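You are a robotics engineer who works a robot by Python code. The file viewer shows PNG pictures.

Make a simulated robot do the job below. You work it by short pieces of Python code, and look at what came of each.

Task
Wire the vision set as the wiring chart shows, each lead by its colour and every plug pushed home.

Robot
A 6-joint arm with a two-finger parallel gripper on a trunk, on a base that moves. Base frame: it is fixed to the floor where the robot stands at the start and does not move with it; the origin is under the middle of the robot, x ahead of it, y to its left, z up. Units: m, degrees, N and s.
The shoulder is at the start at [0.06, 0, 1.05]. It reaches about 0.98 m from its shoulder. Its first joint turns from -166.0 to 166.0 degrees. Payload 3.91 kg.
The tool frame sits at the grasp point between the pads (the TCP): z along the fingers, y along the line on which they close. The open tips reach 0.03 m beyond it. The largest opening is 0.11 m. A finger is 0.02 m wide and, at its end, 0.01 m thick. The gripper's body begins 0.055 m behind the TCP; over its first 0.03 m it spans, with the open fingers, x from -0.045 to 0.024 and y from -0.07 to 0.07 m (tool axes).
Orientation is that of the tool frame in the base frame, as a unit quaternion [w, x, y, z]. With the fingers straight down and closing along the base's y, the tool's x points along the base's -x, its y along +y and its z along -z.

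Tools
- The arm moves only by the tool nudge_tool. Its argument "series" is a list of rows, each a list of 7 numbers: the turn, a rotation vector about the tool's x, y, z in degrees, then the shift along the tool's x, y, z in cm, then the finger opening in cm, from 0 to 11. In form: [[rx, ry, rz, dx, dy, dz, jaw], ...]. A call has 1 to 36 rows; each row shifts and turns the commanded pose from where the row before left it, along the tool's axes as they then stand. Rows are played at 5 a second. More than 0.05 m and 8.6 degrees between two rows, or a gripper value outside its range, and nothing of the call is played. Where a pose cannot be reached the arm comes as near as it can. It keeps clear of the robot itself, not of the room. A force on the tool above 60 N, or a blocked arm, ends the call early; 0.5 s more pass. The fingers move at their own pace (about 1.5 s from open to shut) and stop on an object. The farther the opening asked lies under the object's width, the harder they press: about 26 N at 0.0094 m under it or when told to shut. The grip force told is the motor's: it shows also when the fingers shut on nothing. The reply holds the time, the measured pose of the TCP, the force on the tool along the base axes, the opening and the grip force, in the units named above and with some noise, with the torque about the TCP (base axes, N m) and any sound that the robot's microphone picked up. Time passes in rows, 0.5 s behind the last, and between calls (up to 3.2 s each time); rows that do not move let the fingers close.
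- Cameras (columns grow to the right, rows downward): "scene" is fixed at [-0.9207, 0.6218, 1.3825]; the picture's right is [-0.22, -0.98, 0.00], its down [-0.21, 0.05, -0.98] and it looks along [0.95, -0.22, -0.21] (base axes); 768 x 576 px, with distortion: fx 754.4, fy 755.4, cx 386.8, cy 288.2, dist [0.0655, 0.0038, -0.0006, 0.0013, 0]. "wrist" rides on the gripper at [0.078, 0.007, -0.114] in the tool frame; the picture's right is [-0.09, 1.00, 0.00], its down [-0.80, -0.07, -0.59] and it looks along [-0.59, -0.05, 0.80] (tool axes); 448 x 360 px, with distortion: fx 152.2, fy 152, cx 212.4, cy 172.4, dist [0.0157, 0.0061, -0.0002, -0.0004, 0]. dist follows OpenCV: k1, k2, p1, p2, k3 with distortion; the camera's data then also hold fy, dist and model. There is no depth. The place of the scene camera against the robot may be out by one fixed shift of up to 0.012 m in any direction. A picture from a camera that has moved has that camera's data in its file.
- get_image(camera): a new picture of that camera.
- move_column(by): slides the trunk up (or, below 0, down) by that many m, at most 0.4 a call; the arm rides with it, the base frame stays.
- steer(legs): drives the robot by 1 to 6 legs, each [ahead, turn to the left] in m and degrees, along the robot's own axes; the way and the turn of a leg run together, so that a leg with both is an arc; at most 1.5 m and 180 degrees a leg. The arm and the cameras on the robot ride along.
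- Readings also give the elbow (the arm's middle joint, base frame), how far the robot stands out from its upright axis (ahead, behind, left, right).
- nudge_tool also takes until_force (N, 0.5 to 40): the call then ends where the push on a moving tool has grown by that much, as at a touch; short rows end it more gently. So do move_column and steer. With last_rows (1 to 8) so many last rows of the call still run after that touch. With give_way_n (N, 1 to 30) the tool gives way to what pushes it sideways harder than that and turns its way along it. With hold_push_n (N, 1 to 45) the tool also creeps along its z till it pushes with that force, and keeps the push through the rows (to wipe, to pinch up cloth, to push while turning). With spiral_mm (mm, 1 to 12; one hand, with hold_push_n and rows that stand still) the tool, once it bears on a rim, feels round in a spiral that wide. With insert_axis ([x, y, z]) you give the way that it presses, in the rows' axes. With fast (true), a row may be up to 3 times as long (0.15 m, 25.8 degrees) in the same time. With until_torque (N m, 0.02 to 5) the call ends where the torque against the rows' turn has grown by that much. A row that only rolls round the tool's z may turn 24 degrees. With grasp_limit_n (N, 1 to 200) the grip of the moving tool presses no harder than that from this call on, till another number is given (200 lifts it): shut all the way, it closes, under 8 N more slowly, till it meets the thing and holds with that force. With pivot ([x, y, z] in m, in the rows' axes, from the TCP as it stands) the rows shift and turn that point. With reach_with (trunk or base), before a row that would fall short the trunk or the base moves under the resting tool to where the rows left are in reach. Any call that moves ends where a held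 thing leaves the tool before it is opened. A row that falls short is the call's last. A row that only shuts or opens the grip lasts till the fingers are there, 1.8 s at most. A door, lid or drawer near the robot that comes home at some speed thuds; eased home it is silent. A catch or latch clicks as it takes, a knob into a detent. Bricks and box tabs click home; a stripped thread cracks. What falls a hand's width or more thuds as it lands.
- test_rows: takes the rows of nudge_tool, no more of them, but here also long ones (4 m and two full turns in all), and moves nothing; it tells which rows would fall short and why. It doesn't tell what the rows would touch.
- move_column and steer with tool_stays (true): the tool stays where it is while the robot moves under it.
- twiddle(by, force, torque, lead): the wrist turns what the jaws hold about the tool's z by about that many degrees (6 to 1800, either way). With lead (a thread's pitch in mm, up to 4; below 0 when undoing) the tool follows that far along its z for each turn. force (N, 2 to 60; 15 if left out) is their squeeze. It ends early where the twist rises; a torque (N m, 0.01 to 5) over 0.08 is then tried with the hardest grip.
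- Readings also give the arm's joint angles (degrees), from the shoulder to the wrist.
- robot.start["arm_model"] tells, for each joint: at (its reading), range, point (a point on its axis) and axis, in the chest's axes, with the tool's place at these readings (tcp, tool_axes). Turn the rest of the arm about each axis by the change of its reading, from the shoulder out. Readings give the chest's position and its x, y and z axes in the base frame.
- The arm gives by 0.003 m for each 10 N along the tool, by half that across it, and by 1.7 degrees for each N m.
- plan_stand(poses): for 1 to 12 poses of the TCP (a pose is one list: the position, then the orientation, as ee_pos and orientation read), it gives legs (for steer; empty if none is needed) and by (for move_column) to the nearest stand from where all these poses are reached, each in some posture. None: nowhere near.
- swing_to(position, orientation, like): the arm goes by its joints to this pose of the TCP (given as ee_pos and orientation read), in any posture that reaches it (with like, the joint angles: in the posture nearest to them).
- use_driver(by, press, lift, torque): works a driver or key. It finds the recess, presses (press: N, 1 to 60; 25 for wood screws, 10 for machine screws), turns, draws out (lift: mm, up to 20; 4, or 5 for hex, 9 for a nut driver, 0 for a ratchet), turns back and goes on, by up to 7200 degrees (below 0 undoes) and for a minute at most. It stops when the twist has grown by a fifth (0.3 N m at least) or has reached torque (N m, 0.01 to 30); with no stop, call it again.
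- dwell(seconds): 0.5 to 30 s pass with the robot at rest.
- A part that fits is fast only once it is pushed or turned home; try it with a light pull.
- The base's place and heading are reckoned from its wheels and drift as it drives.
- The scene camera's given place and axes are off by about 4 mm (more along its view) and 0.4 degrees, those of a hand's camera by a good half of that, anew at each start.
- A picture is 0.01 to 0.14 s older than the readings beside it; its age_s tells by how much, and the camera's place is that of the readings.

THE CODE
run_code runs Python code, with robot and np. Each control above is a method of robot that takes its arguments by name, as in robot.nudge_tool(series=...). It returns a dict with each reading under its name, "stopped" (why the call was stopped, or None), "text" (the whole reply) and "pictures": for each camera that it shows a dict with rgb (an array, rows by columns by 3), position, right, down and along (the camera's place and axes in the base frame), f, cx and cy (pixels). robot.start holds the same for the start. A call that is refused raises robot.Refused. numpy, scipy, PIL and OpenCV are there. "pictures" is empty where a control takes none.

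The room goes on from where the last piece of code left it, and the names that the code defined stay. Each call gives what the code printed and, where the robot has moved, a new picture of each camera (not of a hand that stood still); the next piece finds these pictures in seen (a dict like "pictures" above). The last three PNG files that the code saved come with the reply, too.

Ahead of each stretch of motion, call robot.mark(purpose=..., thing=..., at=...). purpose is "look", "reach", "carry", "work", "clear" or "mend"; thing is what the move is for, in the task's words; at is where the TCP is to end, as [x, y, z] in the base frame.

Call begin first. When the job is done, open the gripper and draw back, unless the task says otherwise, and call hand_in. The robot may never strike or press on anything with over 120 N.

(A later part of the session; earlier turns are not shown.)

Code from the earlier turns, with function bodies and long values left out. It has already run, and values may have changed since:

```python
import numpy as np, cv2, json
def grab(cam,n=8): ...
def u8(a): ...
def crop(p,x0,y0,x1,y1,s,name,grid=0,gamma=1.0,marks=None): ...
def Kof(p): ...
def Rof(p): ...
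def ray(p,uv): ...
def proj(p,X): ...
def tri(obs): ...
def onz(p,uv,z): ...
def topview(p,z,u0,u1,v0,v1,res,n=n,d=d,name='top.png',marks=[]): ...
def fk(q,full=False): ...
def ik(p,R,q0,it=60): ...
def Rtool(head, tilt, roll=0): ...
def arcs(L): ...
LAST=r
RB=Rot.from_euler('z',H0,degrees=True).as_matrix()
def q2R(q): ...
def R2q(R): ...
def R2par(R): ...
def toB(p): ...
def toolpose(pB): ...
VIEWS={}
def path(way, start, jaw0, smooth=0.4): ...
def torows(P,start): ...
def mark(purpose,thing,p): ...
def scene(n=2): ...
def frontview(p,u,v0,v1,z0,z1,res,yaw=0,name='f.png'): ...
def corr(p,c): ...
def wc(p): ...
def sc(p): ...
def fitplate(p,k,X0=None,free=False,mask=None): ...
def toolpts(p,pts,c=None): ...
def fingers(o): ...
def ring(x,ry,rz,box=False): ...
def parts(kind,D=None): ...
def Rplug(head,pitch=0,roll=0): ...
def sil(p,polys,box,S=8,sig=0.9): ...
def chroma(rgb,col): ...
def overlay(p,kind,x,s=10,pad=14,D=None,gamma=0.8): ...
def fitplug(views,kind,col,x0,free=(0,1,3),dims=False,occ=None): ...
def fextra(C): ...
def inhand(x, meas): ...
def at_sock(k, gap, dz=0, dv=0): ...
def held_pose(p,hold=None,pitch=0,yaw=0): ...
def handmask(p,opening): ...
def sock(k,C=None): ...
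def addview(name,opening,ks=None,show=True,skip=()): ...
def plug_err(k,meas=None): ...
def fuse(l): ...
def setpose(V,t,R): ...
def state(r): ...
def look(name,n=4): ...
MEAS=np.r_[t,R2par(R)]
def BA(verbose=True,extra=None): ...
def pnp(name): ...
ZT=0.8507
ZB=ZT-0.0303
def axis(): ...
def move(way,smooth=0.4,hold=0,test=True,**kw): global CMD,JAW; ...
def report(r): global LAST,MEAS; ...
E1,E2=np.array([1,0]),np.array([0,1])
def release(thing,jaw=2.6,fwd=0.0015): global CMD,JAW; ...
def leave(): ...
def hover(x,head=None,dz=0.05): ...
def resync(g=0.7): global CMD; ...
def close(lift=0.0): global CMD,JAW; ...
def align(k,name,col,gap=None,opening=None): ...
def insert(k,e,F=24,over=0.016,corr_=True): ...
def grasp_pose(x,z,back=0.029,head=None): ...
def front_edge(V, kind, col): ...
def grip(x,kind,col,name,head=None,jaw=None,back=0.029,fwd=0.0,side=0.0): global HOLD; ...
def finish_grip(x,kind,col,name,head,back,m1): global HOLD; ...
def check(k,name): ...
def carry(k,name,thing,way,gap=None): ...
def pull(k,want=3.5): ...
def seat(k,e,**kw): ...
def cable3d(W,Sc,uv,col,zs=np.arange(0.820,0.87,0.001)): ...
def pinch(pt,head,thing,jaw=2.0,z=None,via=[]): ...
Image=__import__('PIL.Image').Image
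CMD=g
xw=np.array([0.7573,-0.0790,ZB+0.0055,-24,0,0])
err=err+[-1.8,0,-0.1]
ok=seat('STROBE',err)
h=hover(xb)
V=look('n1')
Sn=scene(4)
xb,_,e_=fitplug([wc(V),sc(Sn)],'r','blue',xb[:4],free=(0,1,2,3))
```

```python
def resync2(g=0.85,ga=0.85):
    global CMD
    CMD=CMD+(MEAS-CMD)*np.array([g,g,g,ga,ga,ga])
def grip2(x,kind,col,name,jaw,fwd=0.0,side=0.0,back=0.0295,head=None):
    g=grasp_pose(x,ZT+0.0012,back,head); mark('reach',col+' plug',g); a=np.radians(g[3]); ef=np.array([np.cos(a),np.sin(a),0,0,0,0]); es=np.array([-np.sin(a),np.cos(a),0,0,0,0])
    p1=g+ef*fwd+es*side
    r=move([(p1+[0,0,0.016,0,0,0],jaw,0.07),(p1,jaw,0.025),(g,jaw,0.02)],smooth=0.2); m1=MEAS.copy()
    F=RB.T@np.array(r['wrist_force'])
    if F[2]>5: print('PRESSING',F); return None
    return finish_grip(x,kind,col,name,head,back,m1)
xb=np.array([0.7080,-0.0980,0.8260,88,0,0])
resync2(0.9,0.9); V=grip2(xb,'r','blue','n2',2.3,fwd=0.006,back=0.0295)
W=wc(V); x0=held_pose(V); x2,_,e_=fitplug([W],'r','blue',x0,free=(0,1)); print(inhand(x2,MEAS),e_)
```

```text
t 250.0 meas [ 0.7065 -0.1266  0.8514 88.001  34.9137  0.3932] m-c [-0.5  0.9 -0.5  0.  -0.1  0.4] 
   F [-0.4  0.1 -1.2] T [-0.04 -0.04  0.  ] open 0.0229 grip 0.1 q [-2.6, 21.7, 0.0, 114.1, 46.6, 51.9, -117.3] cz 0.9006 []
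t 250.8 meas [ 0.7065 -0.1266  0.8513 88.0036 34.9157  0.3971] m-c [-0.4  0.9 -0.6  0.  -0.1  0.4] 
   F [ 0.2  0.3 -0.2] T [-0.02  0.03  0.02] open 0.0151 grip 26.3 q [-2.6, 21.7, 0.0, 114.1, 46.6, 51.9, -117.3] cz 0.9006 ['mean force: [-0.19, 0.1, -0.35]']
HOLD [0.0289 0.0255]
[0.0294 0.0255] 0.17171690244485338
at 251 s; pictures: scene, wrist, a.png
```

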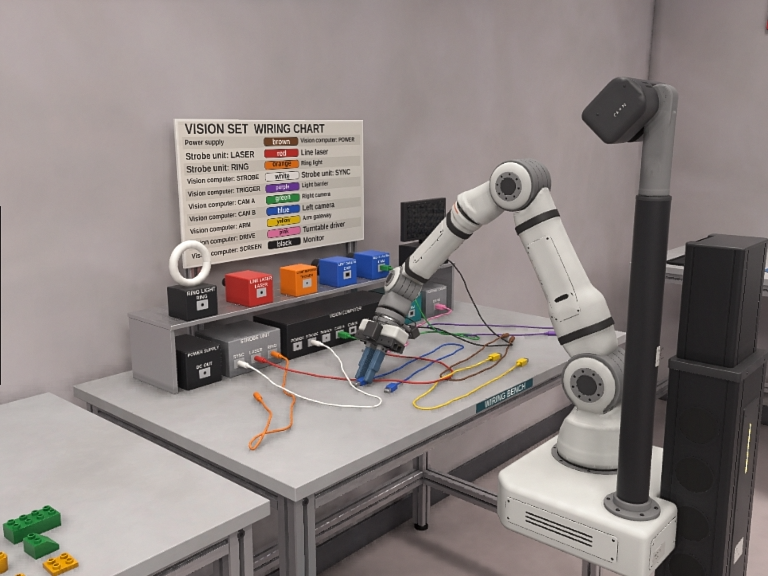

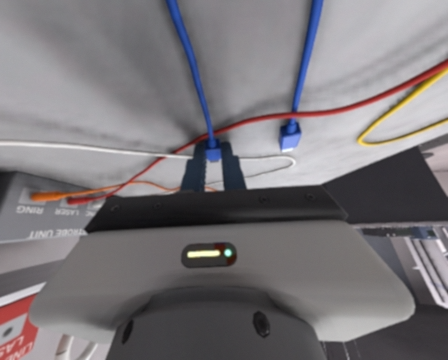

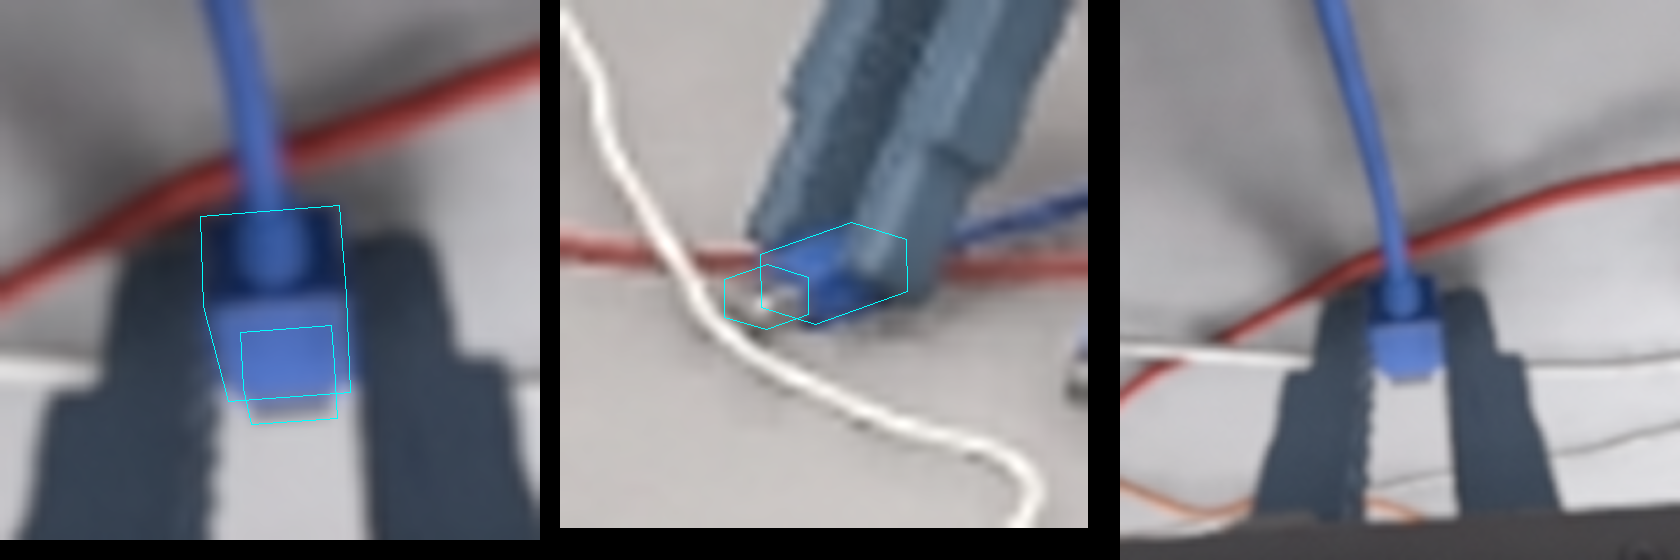

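```python
HOLD=np.array([0.0290,0.0254])
err=carry('CAMB','n3','blue plug',[(CMD+[0,-0.004,0.02,0,0,0],0,0.05),(np.array([0.715,-0.15,0.925,78,35,0]),0,0.1),(np.array([0.74,-0.23,0.985,48,35,0]),0,0.12),(np.array([0.785,-0.33,0.99,12,35,0]),0,0.12),(np.array([0.85,-0.362,0.935,-3,35,0]),0,0.1),(at_sock('CAMB',0.035,0.02),0,0.08)])
Sn=scene(6); topview(sc(Sn),ZB+0.005,0.42,1.0,-0.88,0.33,0.0007,n=E1,d=E2,name='b.png')
```

```text
t 256.9 meas [ 0.9052 -0.3372  0.8737 -1.012  34.7921 -0.1641] m-c [-0.5  1.3 -0.8 -0.  -0.2 -0.2] 
   F [ 0.4  0.3 -0.5] T [ 0.   -0.01 -0.05] open 0.0151 grip 25.9 q [7.2, 30.2, 0.0, 95.5, 9.9, 19.8, -14.4] cz 0.9006 []
POWER(0.7,-0.2|23 X) TRIGGER(0.6,-0.2|4) GATE(0.7,-0.5|4)
   CAMB: gap 17.6 side 1.2 up -0.9 mm, yaw -0.0 pitch -0.2
   pnp 2 [-0.01 -0.51  0.26 -0.04 -0.   -0.02]
   CAMB: gap 17.6 side 0.6 up -0.6 mm, yaw -0.1 pitch -0.2
at 257 s; pictures: scene, wrist, a.png, b.png
```

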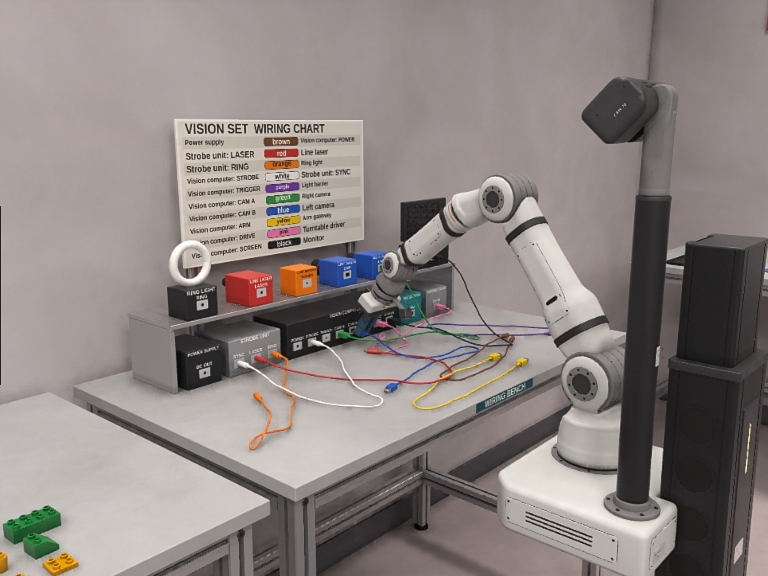

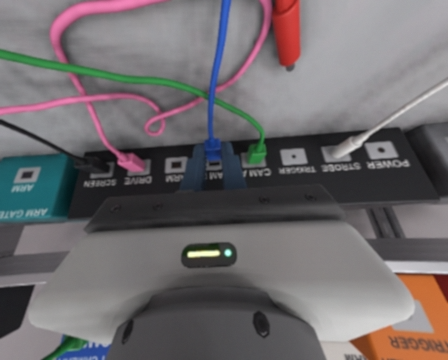

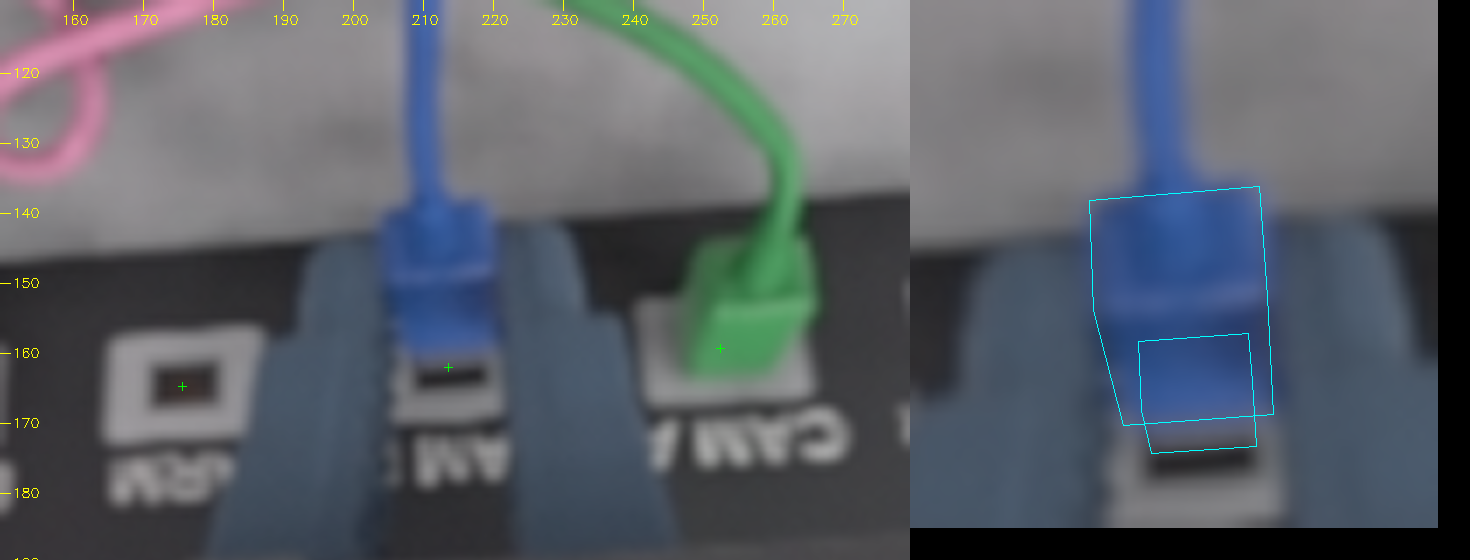

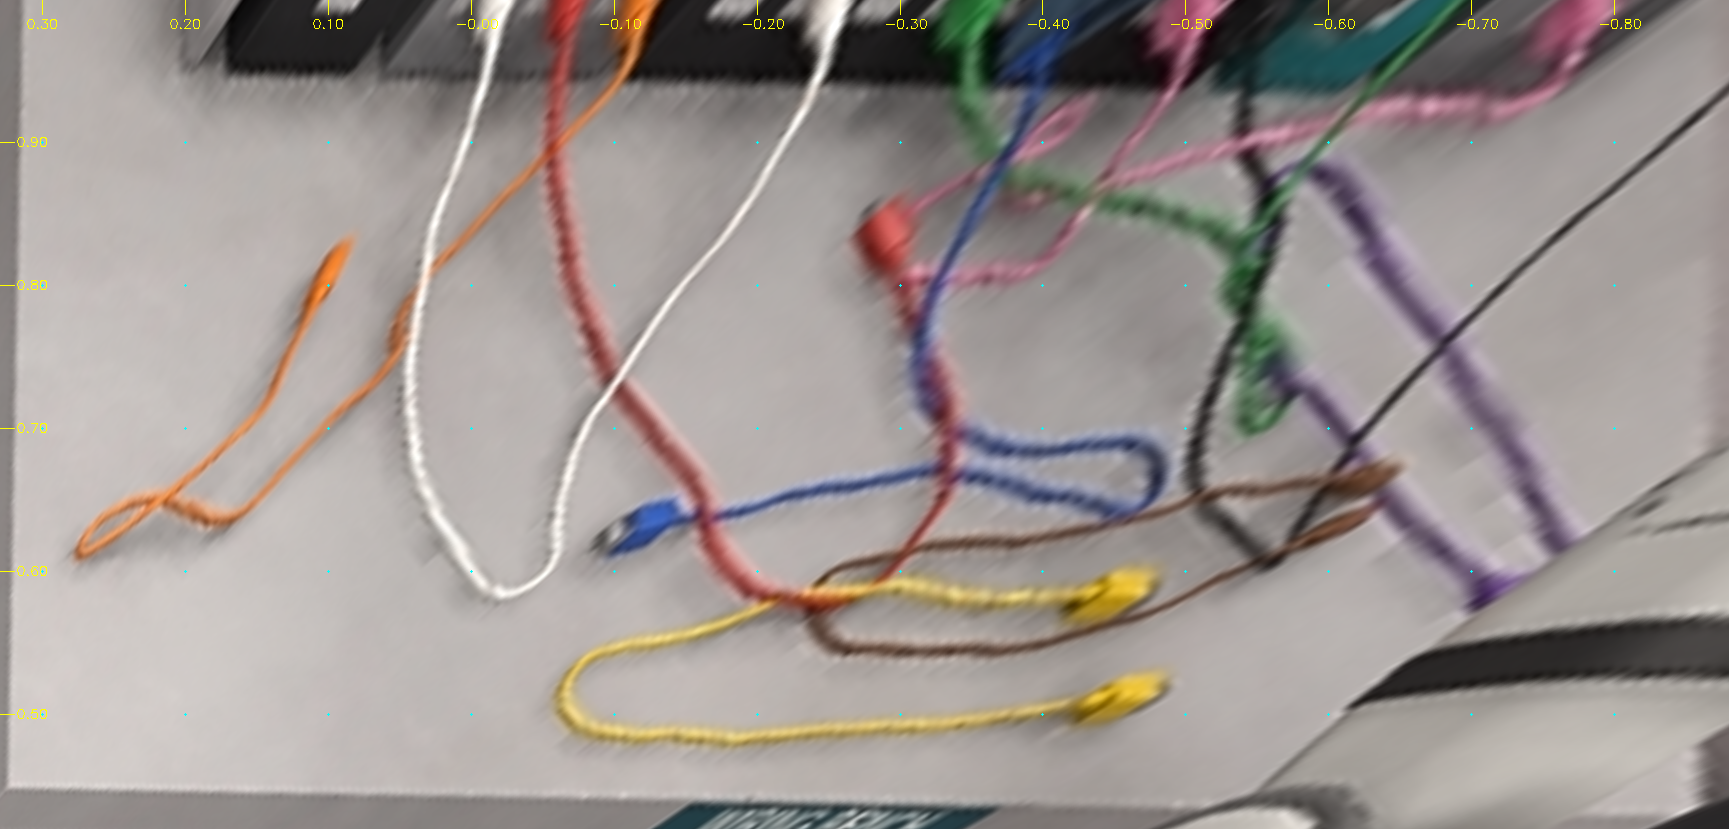

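```python
ok=seat('CAMB',err); print(ok)
V=look('n4'); Sn=scene(6)
xr,_,e_=fitplug([wc(VIEWS['n3']),sc(Sn)],'b','red',[0.85,-0.282,ZB+0.0056,15],free=(0,1,3)); print(xr,e_)
Image.fromarray(np.hstack([overlay(wc(VIEWS['n3']),'b',xr),overlay(sc(Sn),'b',xr)])).save('a.png')
topview(wc(VIEWS['n3']),ZB+0.003,0.78,0.96,-0.44,-0.20,0.0002,n=E1,d=E2,name='c.png'); crop(Sn,330,320,480,400,10,'b.png',10,gamma=0.9)
```

```text
t 260.3 meas [ 0.9219 -0.3382  0.8753 -0.9953 34.2876 -0.1875] m-c [ 0.   1.1  0.2 -0.  -0.7 -0.2] 
   F [-4.8 -0.1  2.8] T [0.   0.04 0.  ] open 0.015 grip 25.9 q [7.1, 32.4, 0.0, 91.4, 8.5, 22.3, -13.0] cz 0.9011 ['heard: snap', 'stopped in row 15: the force on the tool changed by as much as was asked; the commanded pose now lies on the r']
   heard: snap
   CAMB: gap 1.1 side 0.4 up 0.5 mm, yaw -0.0 pitch -0.7
t 261.4 meas [ 0.9212 -0.3385  0.8749 -0.9228 35.021   0.1937] m-c [ 3.2  0.8 -0.1  0.1  0.   0.2] 
   F [4.5 1.6 0.9] T [ 0.04 -0.15  0.02] open 0.015 grip 25.8 q [7.3, 32.1, 0.0, 92.2, 10.5, 21.2, -14.8] cz 0.901 ['mean force: [2.82, 4.18, 0.48]']
   CAMB: gap 1.6 side 0.3 up 0.5 mm, yaw 0.1 pitch 0.0
   PULL 4.7 N
True
[ 0.849  -0.2824  0.826  25.7355  0.      0.    ] 0.06853862216377861
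at 261 s; pictures: scene, wrist, a.png, c.png, b.png
```

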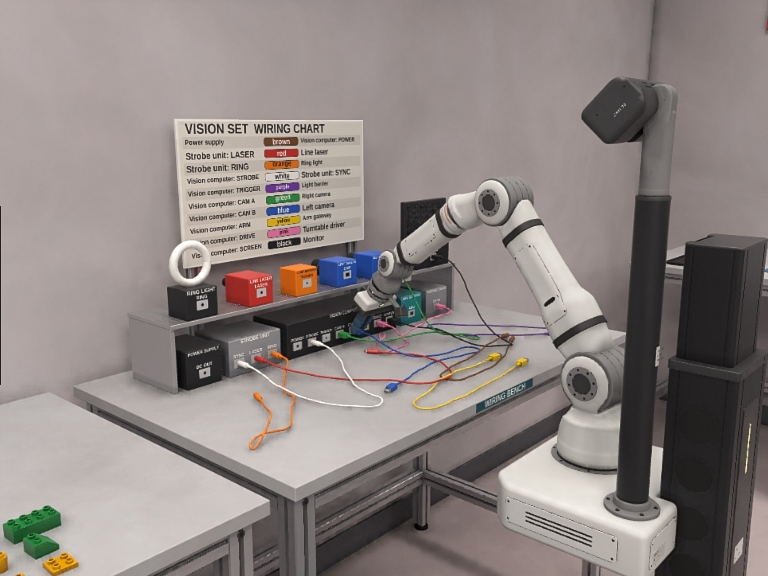

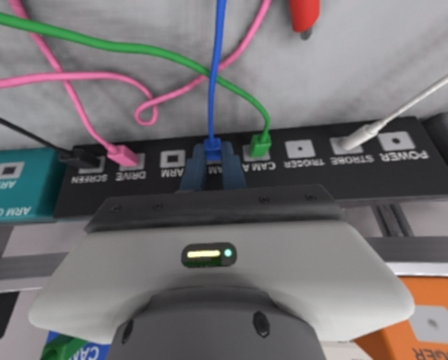

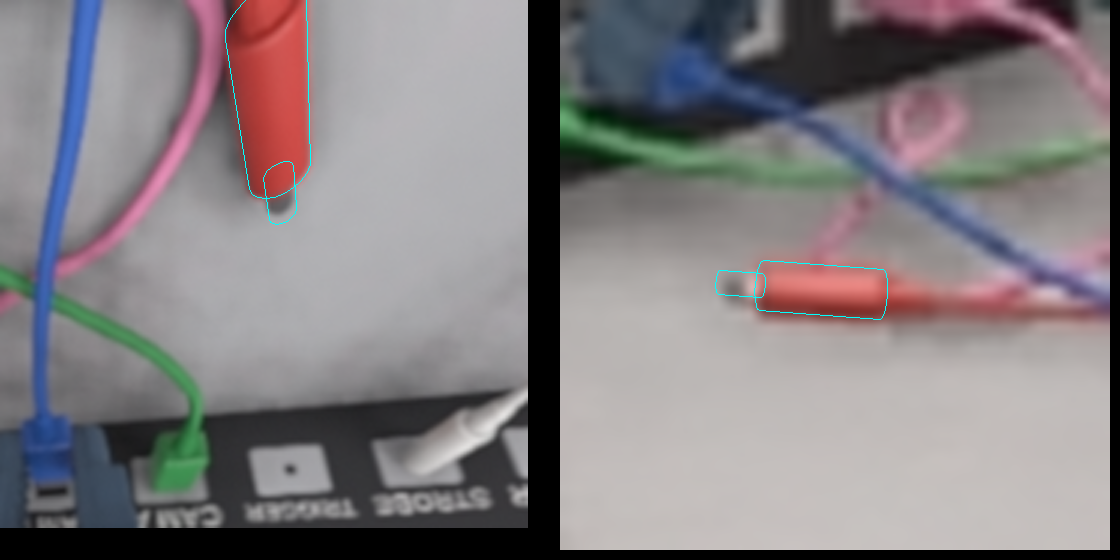

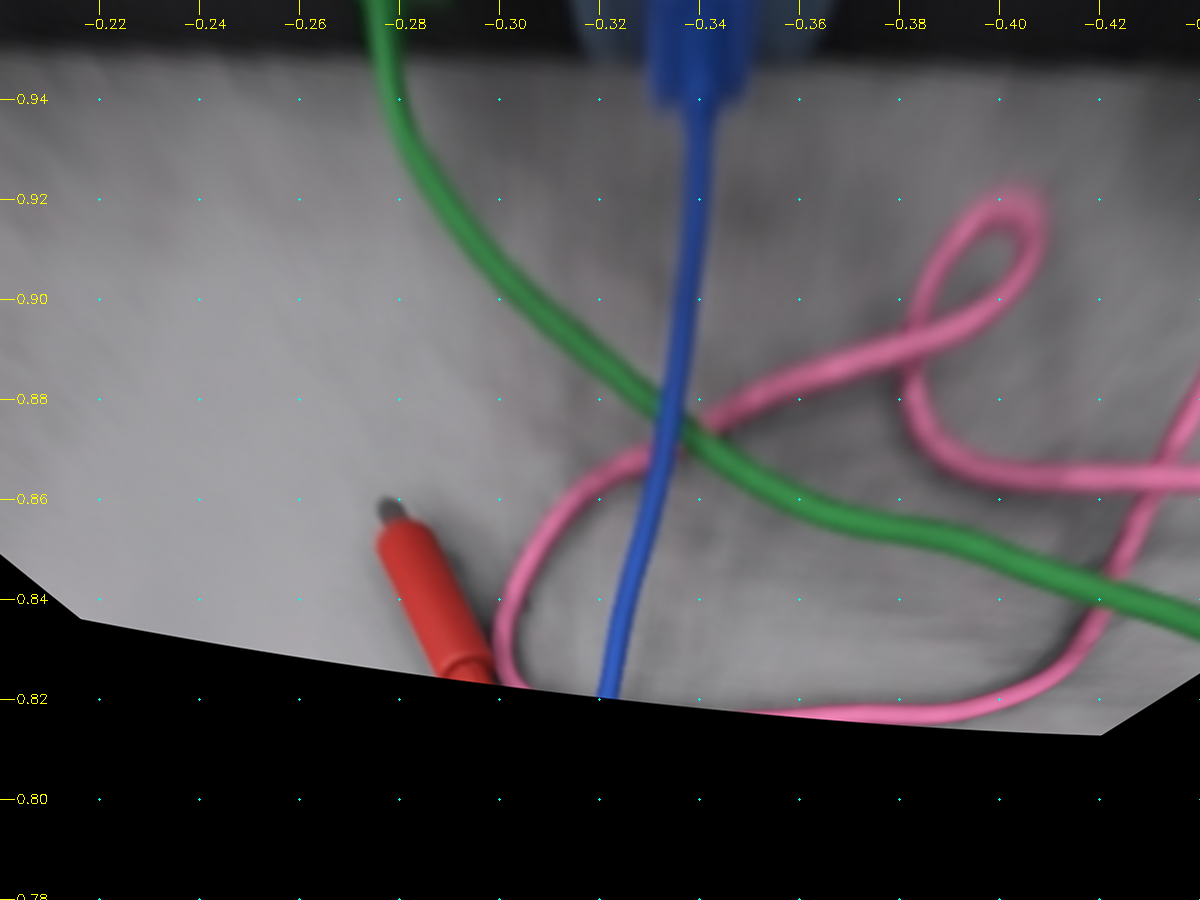

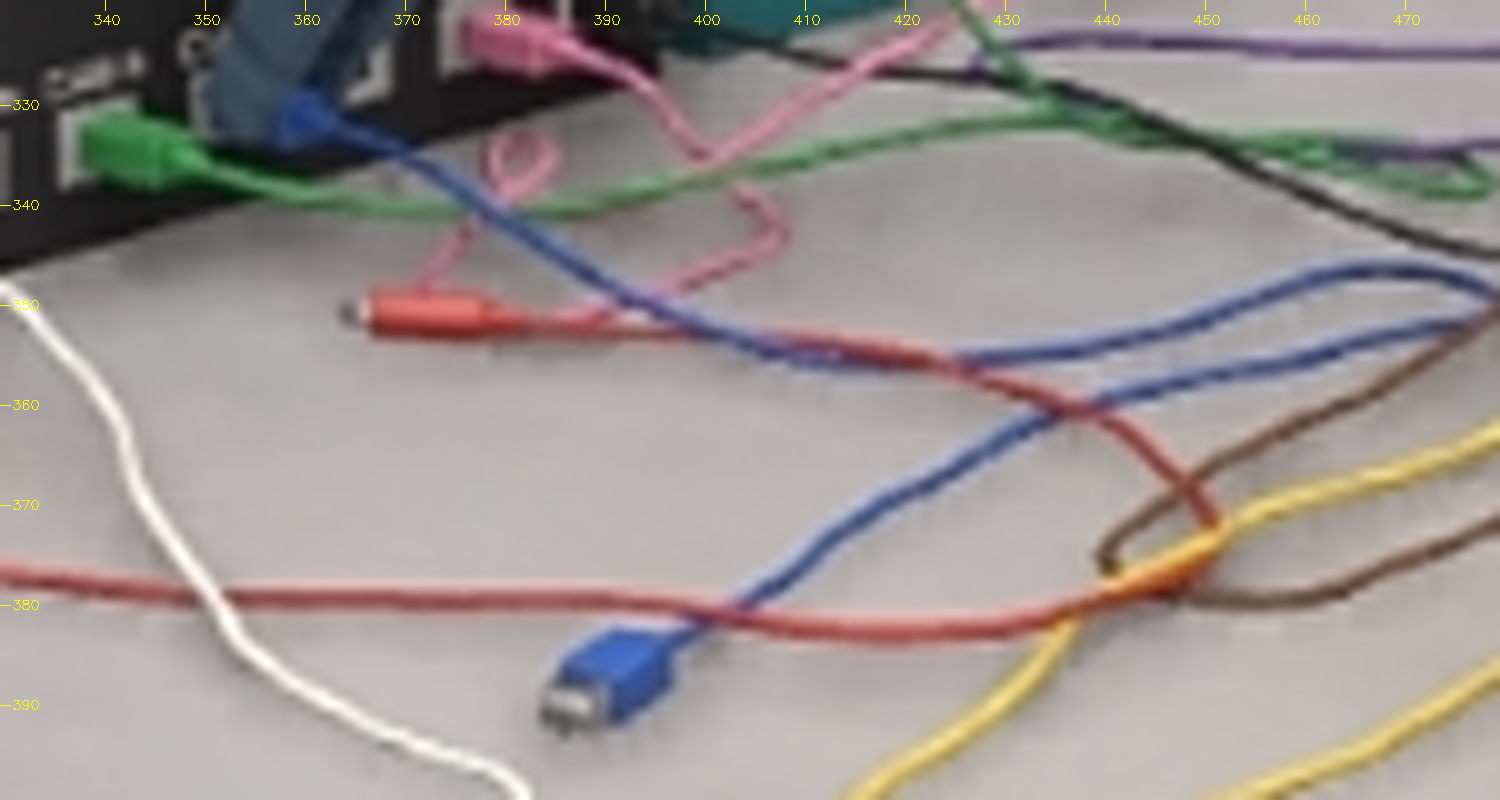

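```python
release('blue plug',jaw=2.8,fwd=0.002); resync2(0.6,0.3)
h=hover(xr)+[0.012,0.006,-0.005,0,0,0]; mark('reach','red plug',h)
r=move([(CMD+[-0.022,0,0.038,0,0,0],None,0.08),(h+[0.012,-0.01,0.012,-6,0,0],2.0,0.09),(h,2.0,0.05)])
V=look('o1'); Sn=scene(4)
xr,_,e_=fitplug([wc(V),wc(VIEWS['n3']),sc(Sn)],'b','red',xr[:4],free=(0,1,3)); print(xr,e_)
Image.fromarray(np.hstack([overlay(wc(V),'b',xr),overlay(sc(Sn),'b',xr),crop(V,152,50,272,170,4.67,None,gamma=0.7)[:560]])).save('a.png')
topview(wc(V),ZB+0.002,0.74,0.92,-0.40,-0.20,0.0002,n=E1,d=E2,name='c.png')
```

```text
t 262.3 meas [ 0.921  -0.3393  0.8752 -0.8912 34.6579 -0.1509] m-c [ 1.1 -0.   0.1  0.1 -0.3 -0.2] 
   F [-0.  -0.2  0.1] T [-0.01 -0.02 -0.01] open 0.0279 grip 0.0 q [7.2, 32.2, 0.0, 91.9, 9.2, 21.6, -13.8] cz 0.901 []
t 265.0 meas [ 0.8349 -0.2877  0.896  25.7036 34.934   0.1827] m-c [ 0.   1.3 -0.4 -0.  -0.1  0.2] 
   F [-0.5  0.1  0. ] T [-0.01 -0.01 -0.01] open 0.021 grip 0.0 q [8.6, 21.5, 0.0, 105.9, 41.8, 29.2, -67.0] cz 0.901 []
[ 0.8486 -0.282   0.826  28.4598  0.      0.    ] 0.13339687642428816
at 265 s; pictures: scene, wrist, a.png, c.png
```

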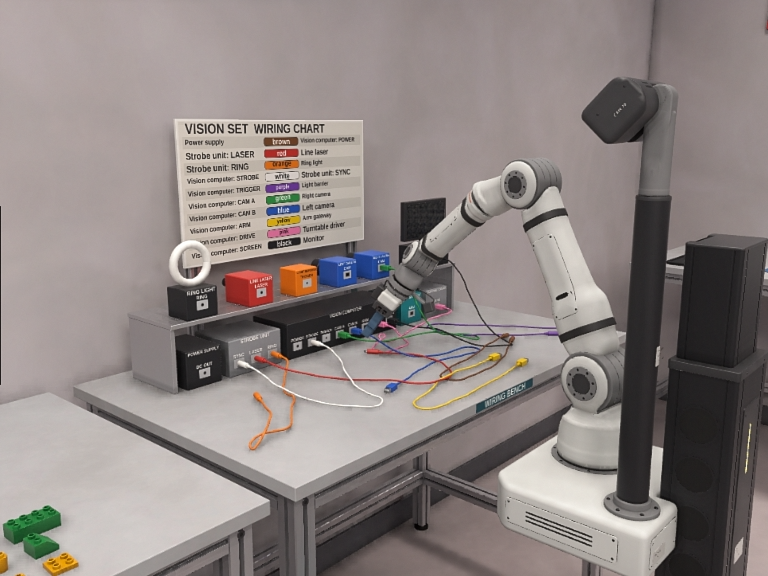

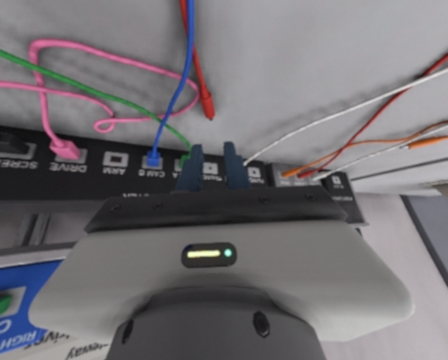

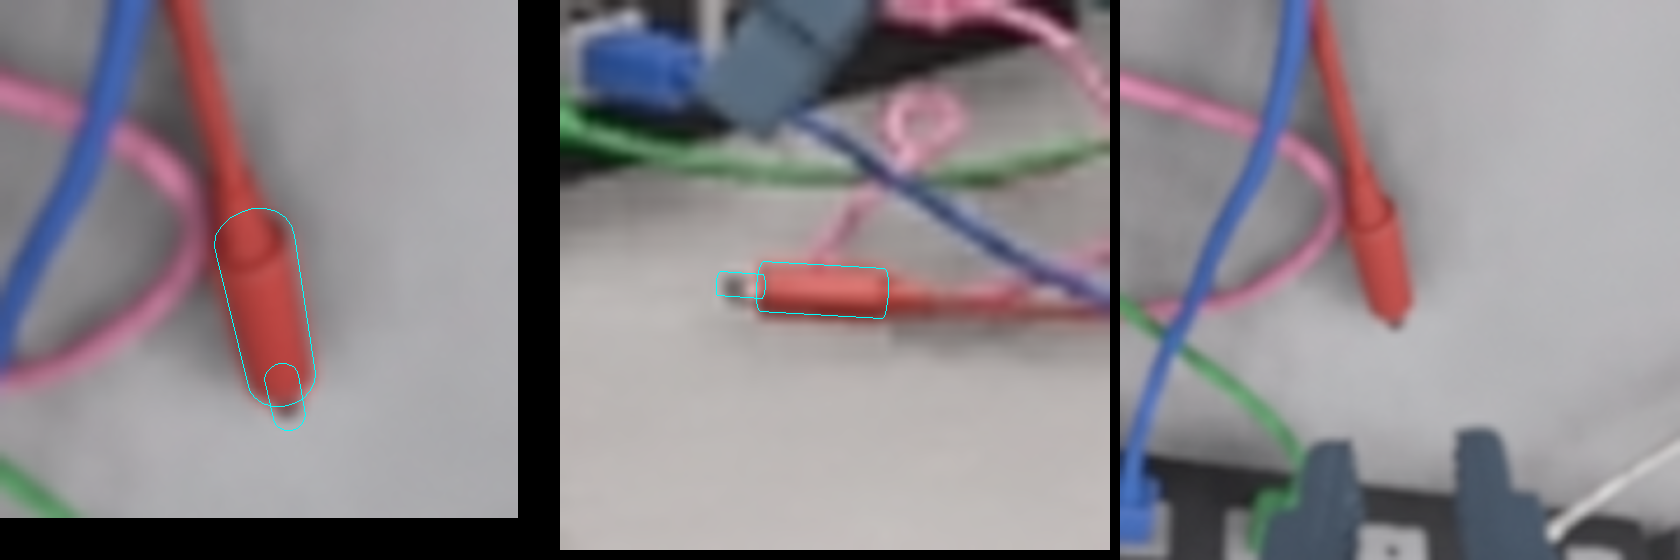

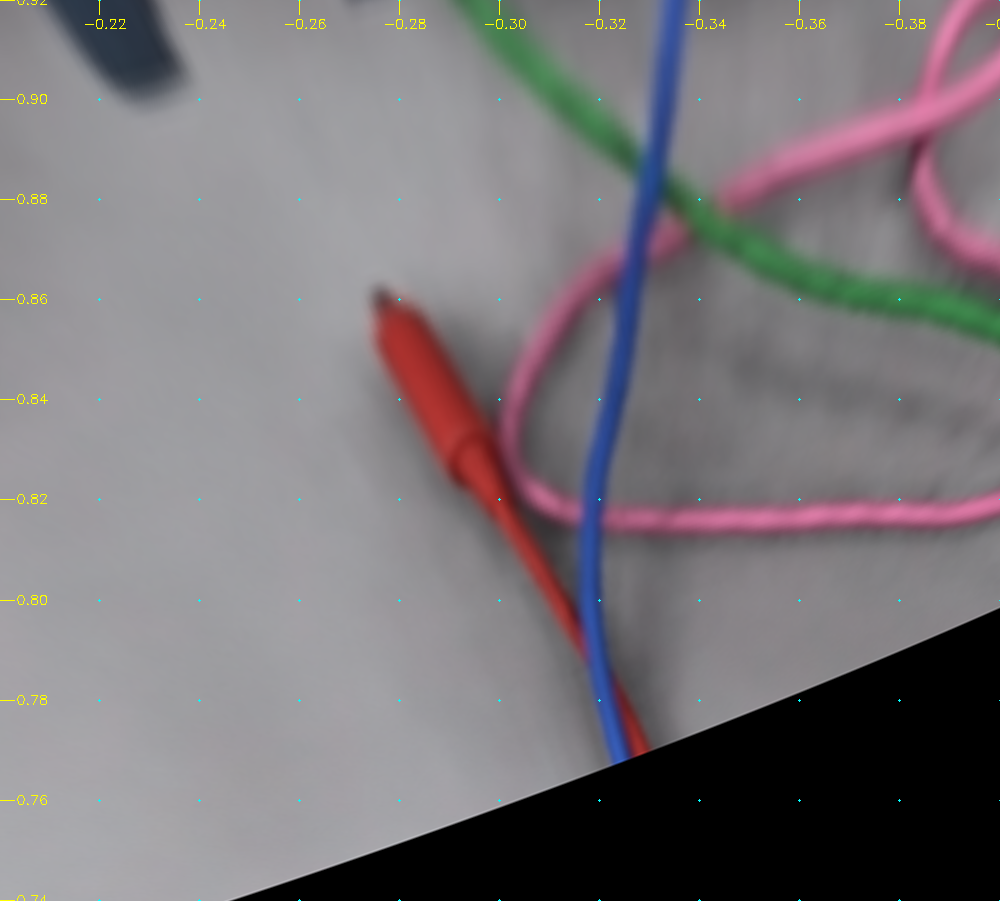

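```python
xr=np.array([0.8488,-0.2820,0.826,27.5,0,0]); resync2(0.85,0.6)
g=grasp_pose(xr,ZT+0.0012,0.030); a=np.radians(g[3]); ef=np.array([np.cos(a),np.sin(a),0,0,0,0]); es=np.array([-np.sin(a),np.cos(a),0,0,0,0])
mark('reach','red plug',g)
p1=g+ef*0.017+es*0.0005
r=move([(p1+[0,0,0.016,0,0,0],2.1,0.07),(p1,2.1,0.025),(g+ef*0.012,3.0,0.012),(g,3.0,0.02)],smooth=0.2); m1=MEAS.copy()
V=look('o2'); crop(V,150,90,280,190,8,'a.png',10,gamma=0.7)
x2,_,e_=fitplug([wc(V)],'b','red',xr[:4],free=(0,1,3)); print(x2,e_,inhand(x2,MEAS))
```

```text
t 268.0 meas [ 0.8235 -0.2959  0.853  27.4263 34.9534 -0.009 ] m-c [ 1.3 -0.   1.1 -0.1 -0.  -0. ] 
   F [-0.4 -0.3  0.8] T [ 0.01  0.01 -0.03] open 0.0298 grip 0.0 q [10.0, 24.1, 0.0, 110.0, 52.0, 26.2, -81.0] cz 0.901 []
[ 0.8453 -0.2845  0.826  32.2509  0.      0.    ] 0.1013729234068066 [0.0247 0.027 ]
at 268 s; pictures: scene, wrist, a.png
```

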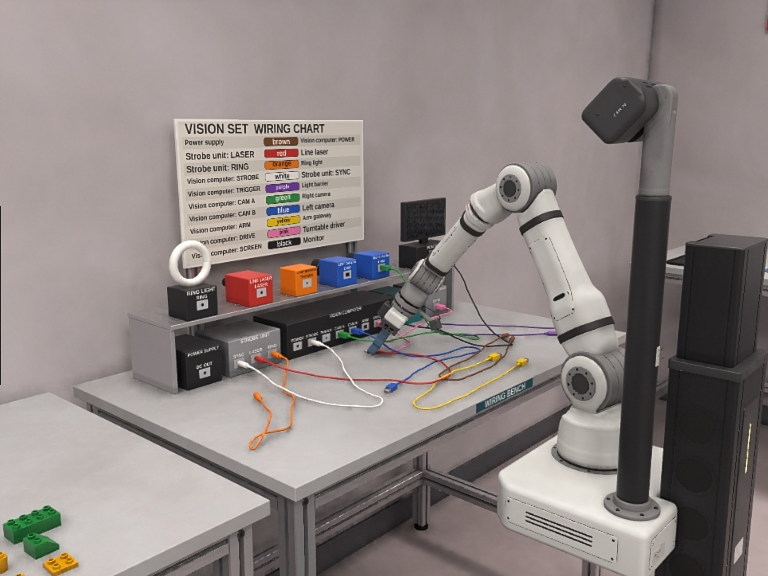

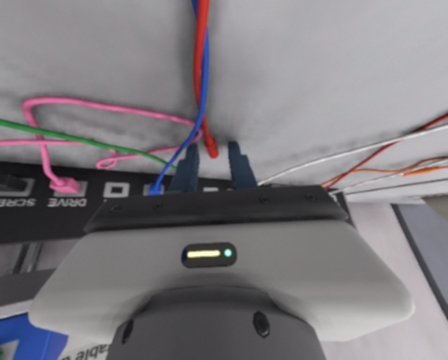

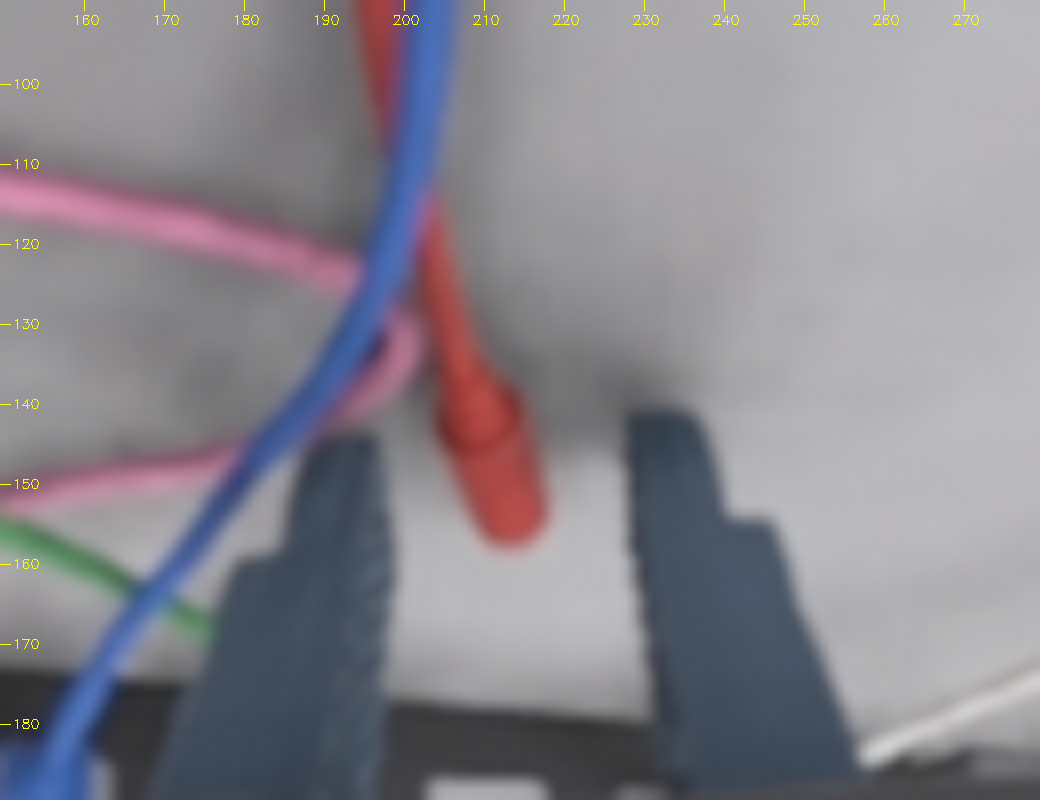

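```python
g=CMD-ef*0.0052+[0,0,-0.0008,2,0,0]
r=robot.nudge_tool(series=torows([np.r_[(g+CMD)/2,2.6],np.r_[g,2.2],np.r_[g,0]],CMD)); CMD=g; JAW=0; report(r)
m1=MEAS.copy(); V=look('o3'); W=wc(V)
x2,_,e_=fitplug([W],'b','red',[0.8453,-0.2845,0.826,CMD[3]],free=(0,1)); print(x2,e_,inhand(x2,MEAS))
Sn=scene(4); x3,_,e_=fitplug([W,sc(Sn)],'b','red',x2,free=(0,1,2)); print(x3,e_,inhand(x3,MEAS))
HOLD=inhand(x2,MEAS)
Image.fromarray(np.hstack([overlay(wc(V),'b',held_pose(V)),overlay(sc(Sn),'b',held_pose(V)),crop(V,152,80,272,200,4.67,None,gamma=0.7)[:560]])).save('a.png')
Image.fromarray(np.hstack([crop(VIEWS[n_],195,130,230,170,10,None,5,gamma=0.7) for n_ in ['l2','o3']])).save('b.png')
```

```text
t 269.5 meas [ 0.8193 -0.2982  0.8523 29.3989 35.0602 -0.1535] m-c [ 1.8  0.   1.2 -0.1  0.1 -0.2] 
   F [-0.3  0.1  0.4] T [-0.02 -0.01  0.01] open 0.0103 grip 26.3 q [10.7, 24.0, 0.0, 110.3, 53.1, 27.4, -84.3] cz 0.901 []
[ 0.8444 -0.2842  0.826  29.5     0.      0.    ] 0.17461017744851962 [0.0287 0.0263]
[ 0.8288 -0.2922  0.8354 29.5     0.      0.    ] 0.1528427912284665 [0.0112 0.0169]
at 270 s; pictures: scene, wrist, a.png, b.png
```

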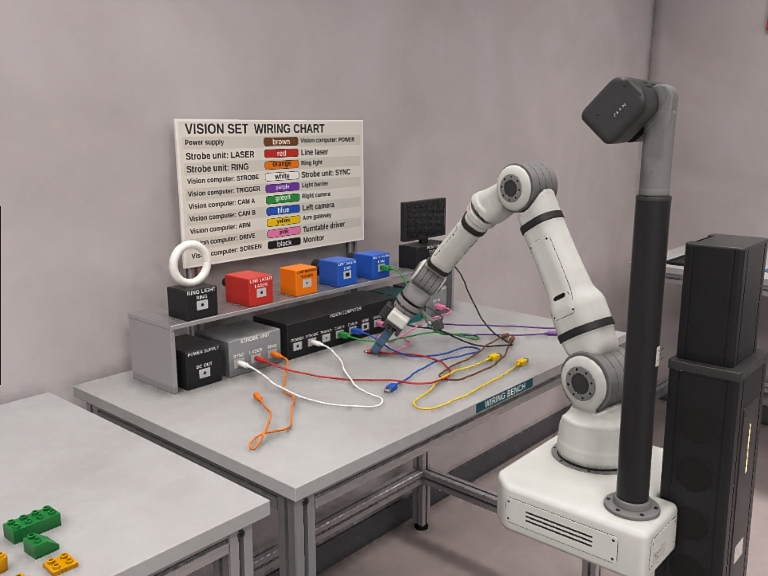

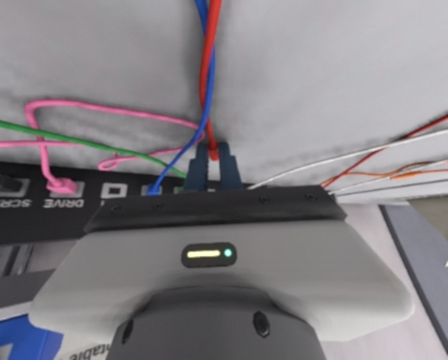

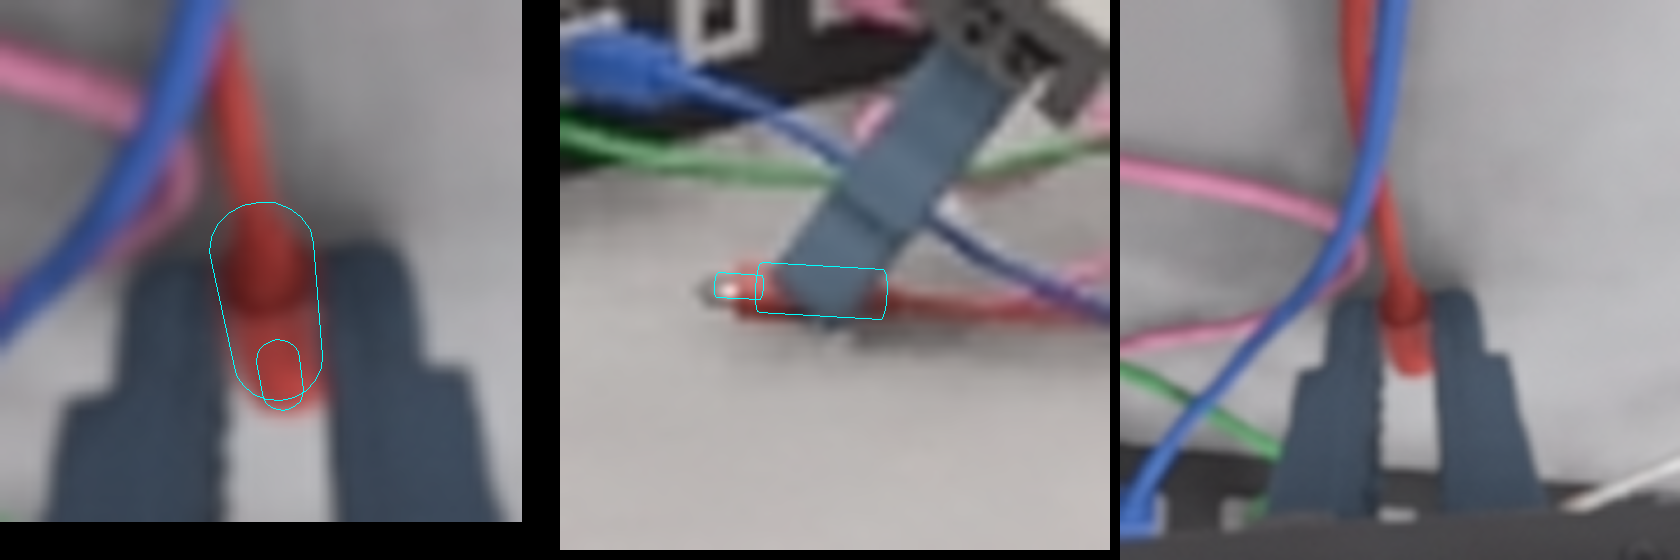

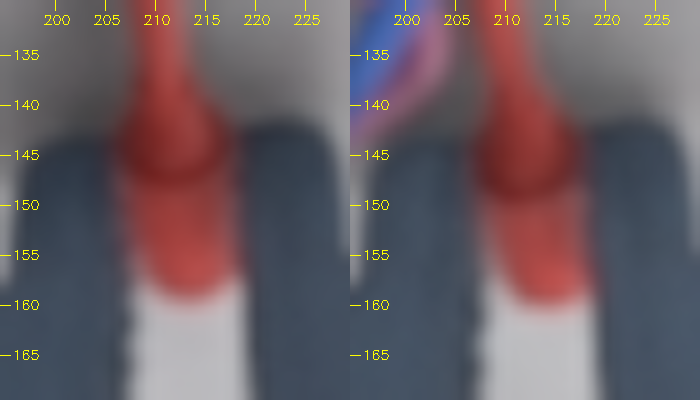

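```python
HOLD=np.array([0.0330,0.0258])
mark('carry','red plug',at_sock('LASER',0.015))
r=move([(CMD+[0.006,0.008,0.025,0,0,0],0,0.05),(np.array([0.83,-0.22,0.93,35,35,0]),0,0.09),(np.array([0.835,-0.13,0.985,25,35,0]),0,0.09)])
Sn=scene(4); V=look('o4'); crop(Sn,240,260,540,420,5,'b.png',10,gamma=0.9)
```

```text
t 273.3 meas [ 0.8358 -0.1297  0.9834 25.2912 34.8565 -0.035 ] m-c [ 0.8  0.3 -1.6  0.3 -0.1 -0. ] 
   F [ 0.6  0.1 -1. ] T [-0.01 -0.    0.01] open 0.0107 grip 26.0 q [-9.8, 16.5, 0.0, 98.5, 16.6, 32.2, -26.9] cz 0.901 []
at 273 s; pictures: scene, wrist, b.png
```

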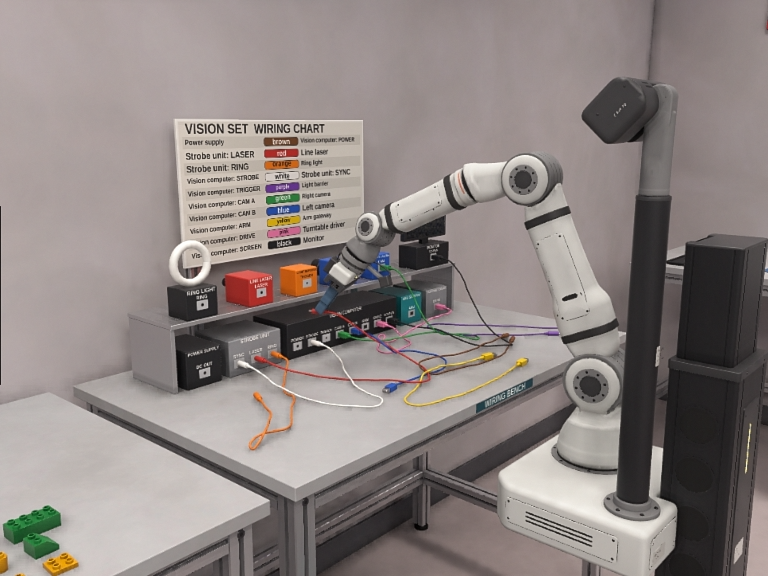

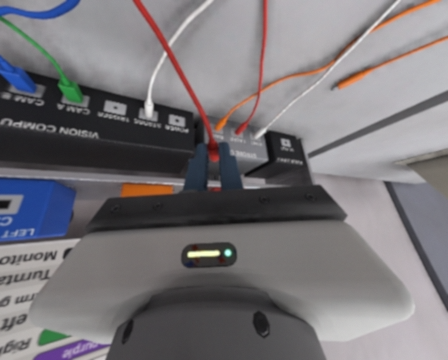

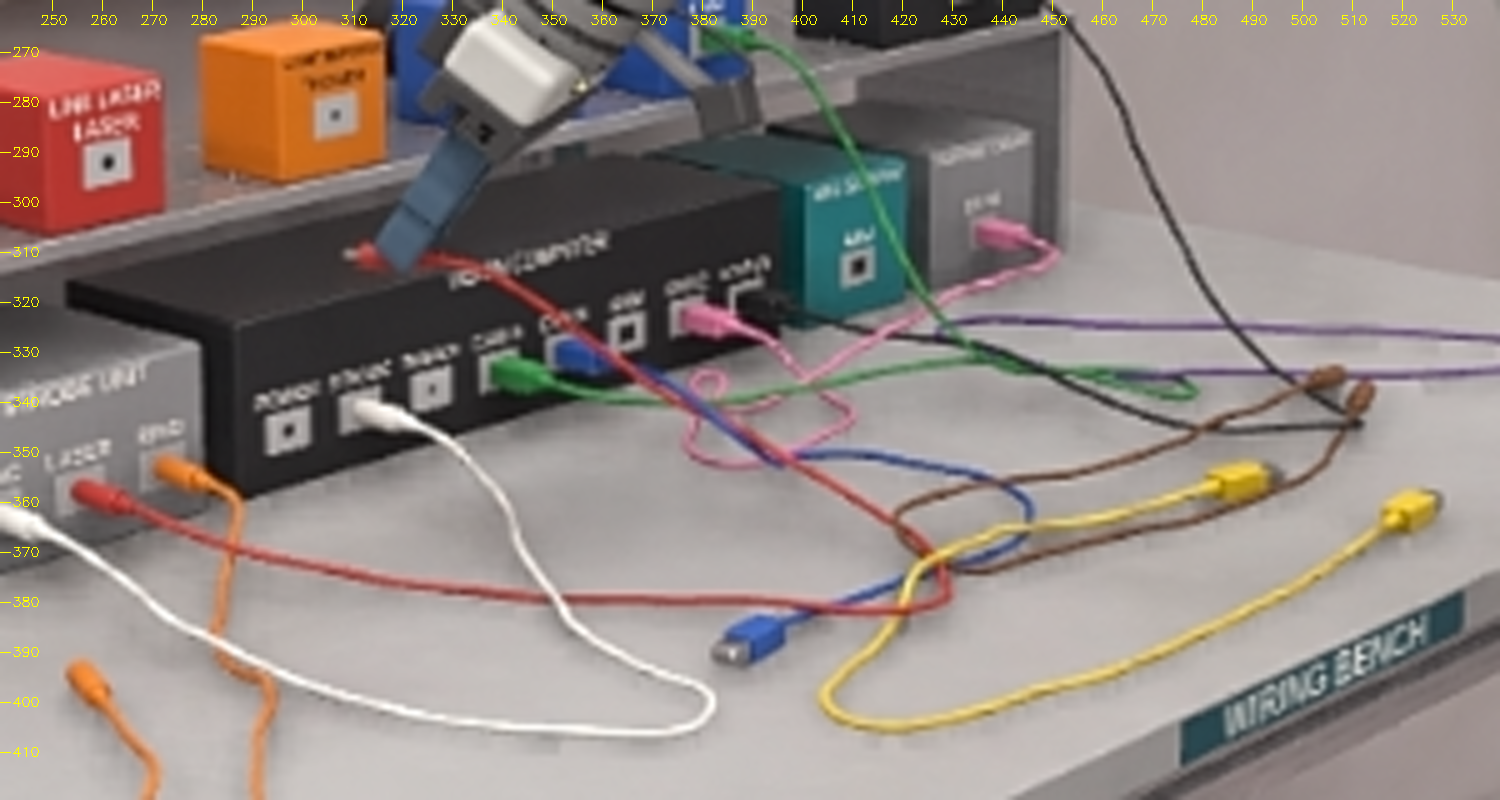

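```python
err=carry('LASER','o5','red plug',[(np.array([0.86,-0.065,1.022,6,35,0]),0,0.08)],gap=0.016)
Sn=scene(4); crop(Sn,220,240,540,420,5,'b.png',10,gamma=0.9)
Image.fromarray(np.hstack([crop(VIEWS[n_],195,130,230,170,10,None,5,gamma=0.7) for n_ in ['l3','o3','o4','o5']])).save('c.png')
```

```text
t 276.1 meas [ 0.9109 -0.043   1.0251 -1.0369 35.3125  0.0196] m-c [ 0.8  0.9  0.  -0.1  0.3  0. ] 
   F [ 0.4 -0.  -0.6] T [-0.03 -0.02  0.03] open 0.0107 grip 25.4 q [-21.9, 29.5, 0.0, 72.2, -18.0, 46.6, 31.7] cz 0.901 []
DC(-0.2,1.0|4) POWER(1.4,1.3|5) TRIGGER(2.1,1.6|6) RING(-0.5,0.2|3) BARRIER(2.1,0.4|2)
   LASER: gap 15.1 side 0.9 up 0.2 mm, yaw -0.1 pitch 0.3
   pnp 5 [-1.39 -0.59  0.22  0.01 -0.05 -0.04]
   LASER: gap 16.4 side 0.2 up 0.4 mm, yaw -0.1 pitch 0.4
at 276 s; pictures: scene, wrist, a.png, b.png, c.png
```

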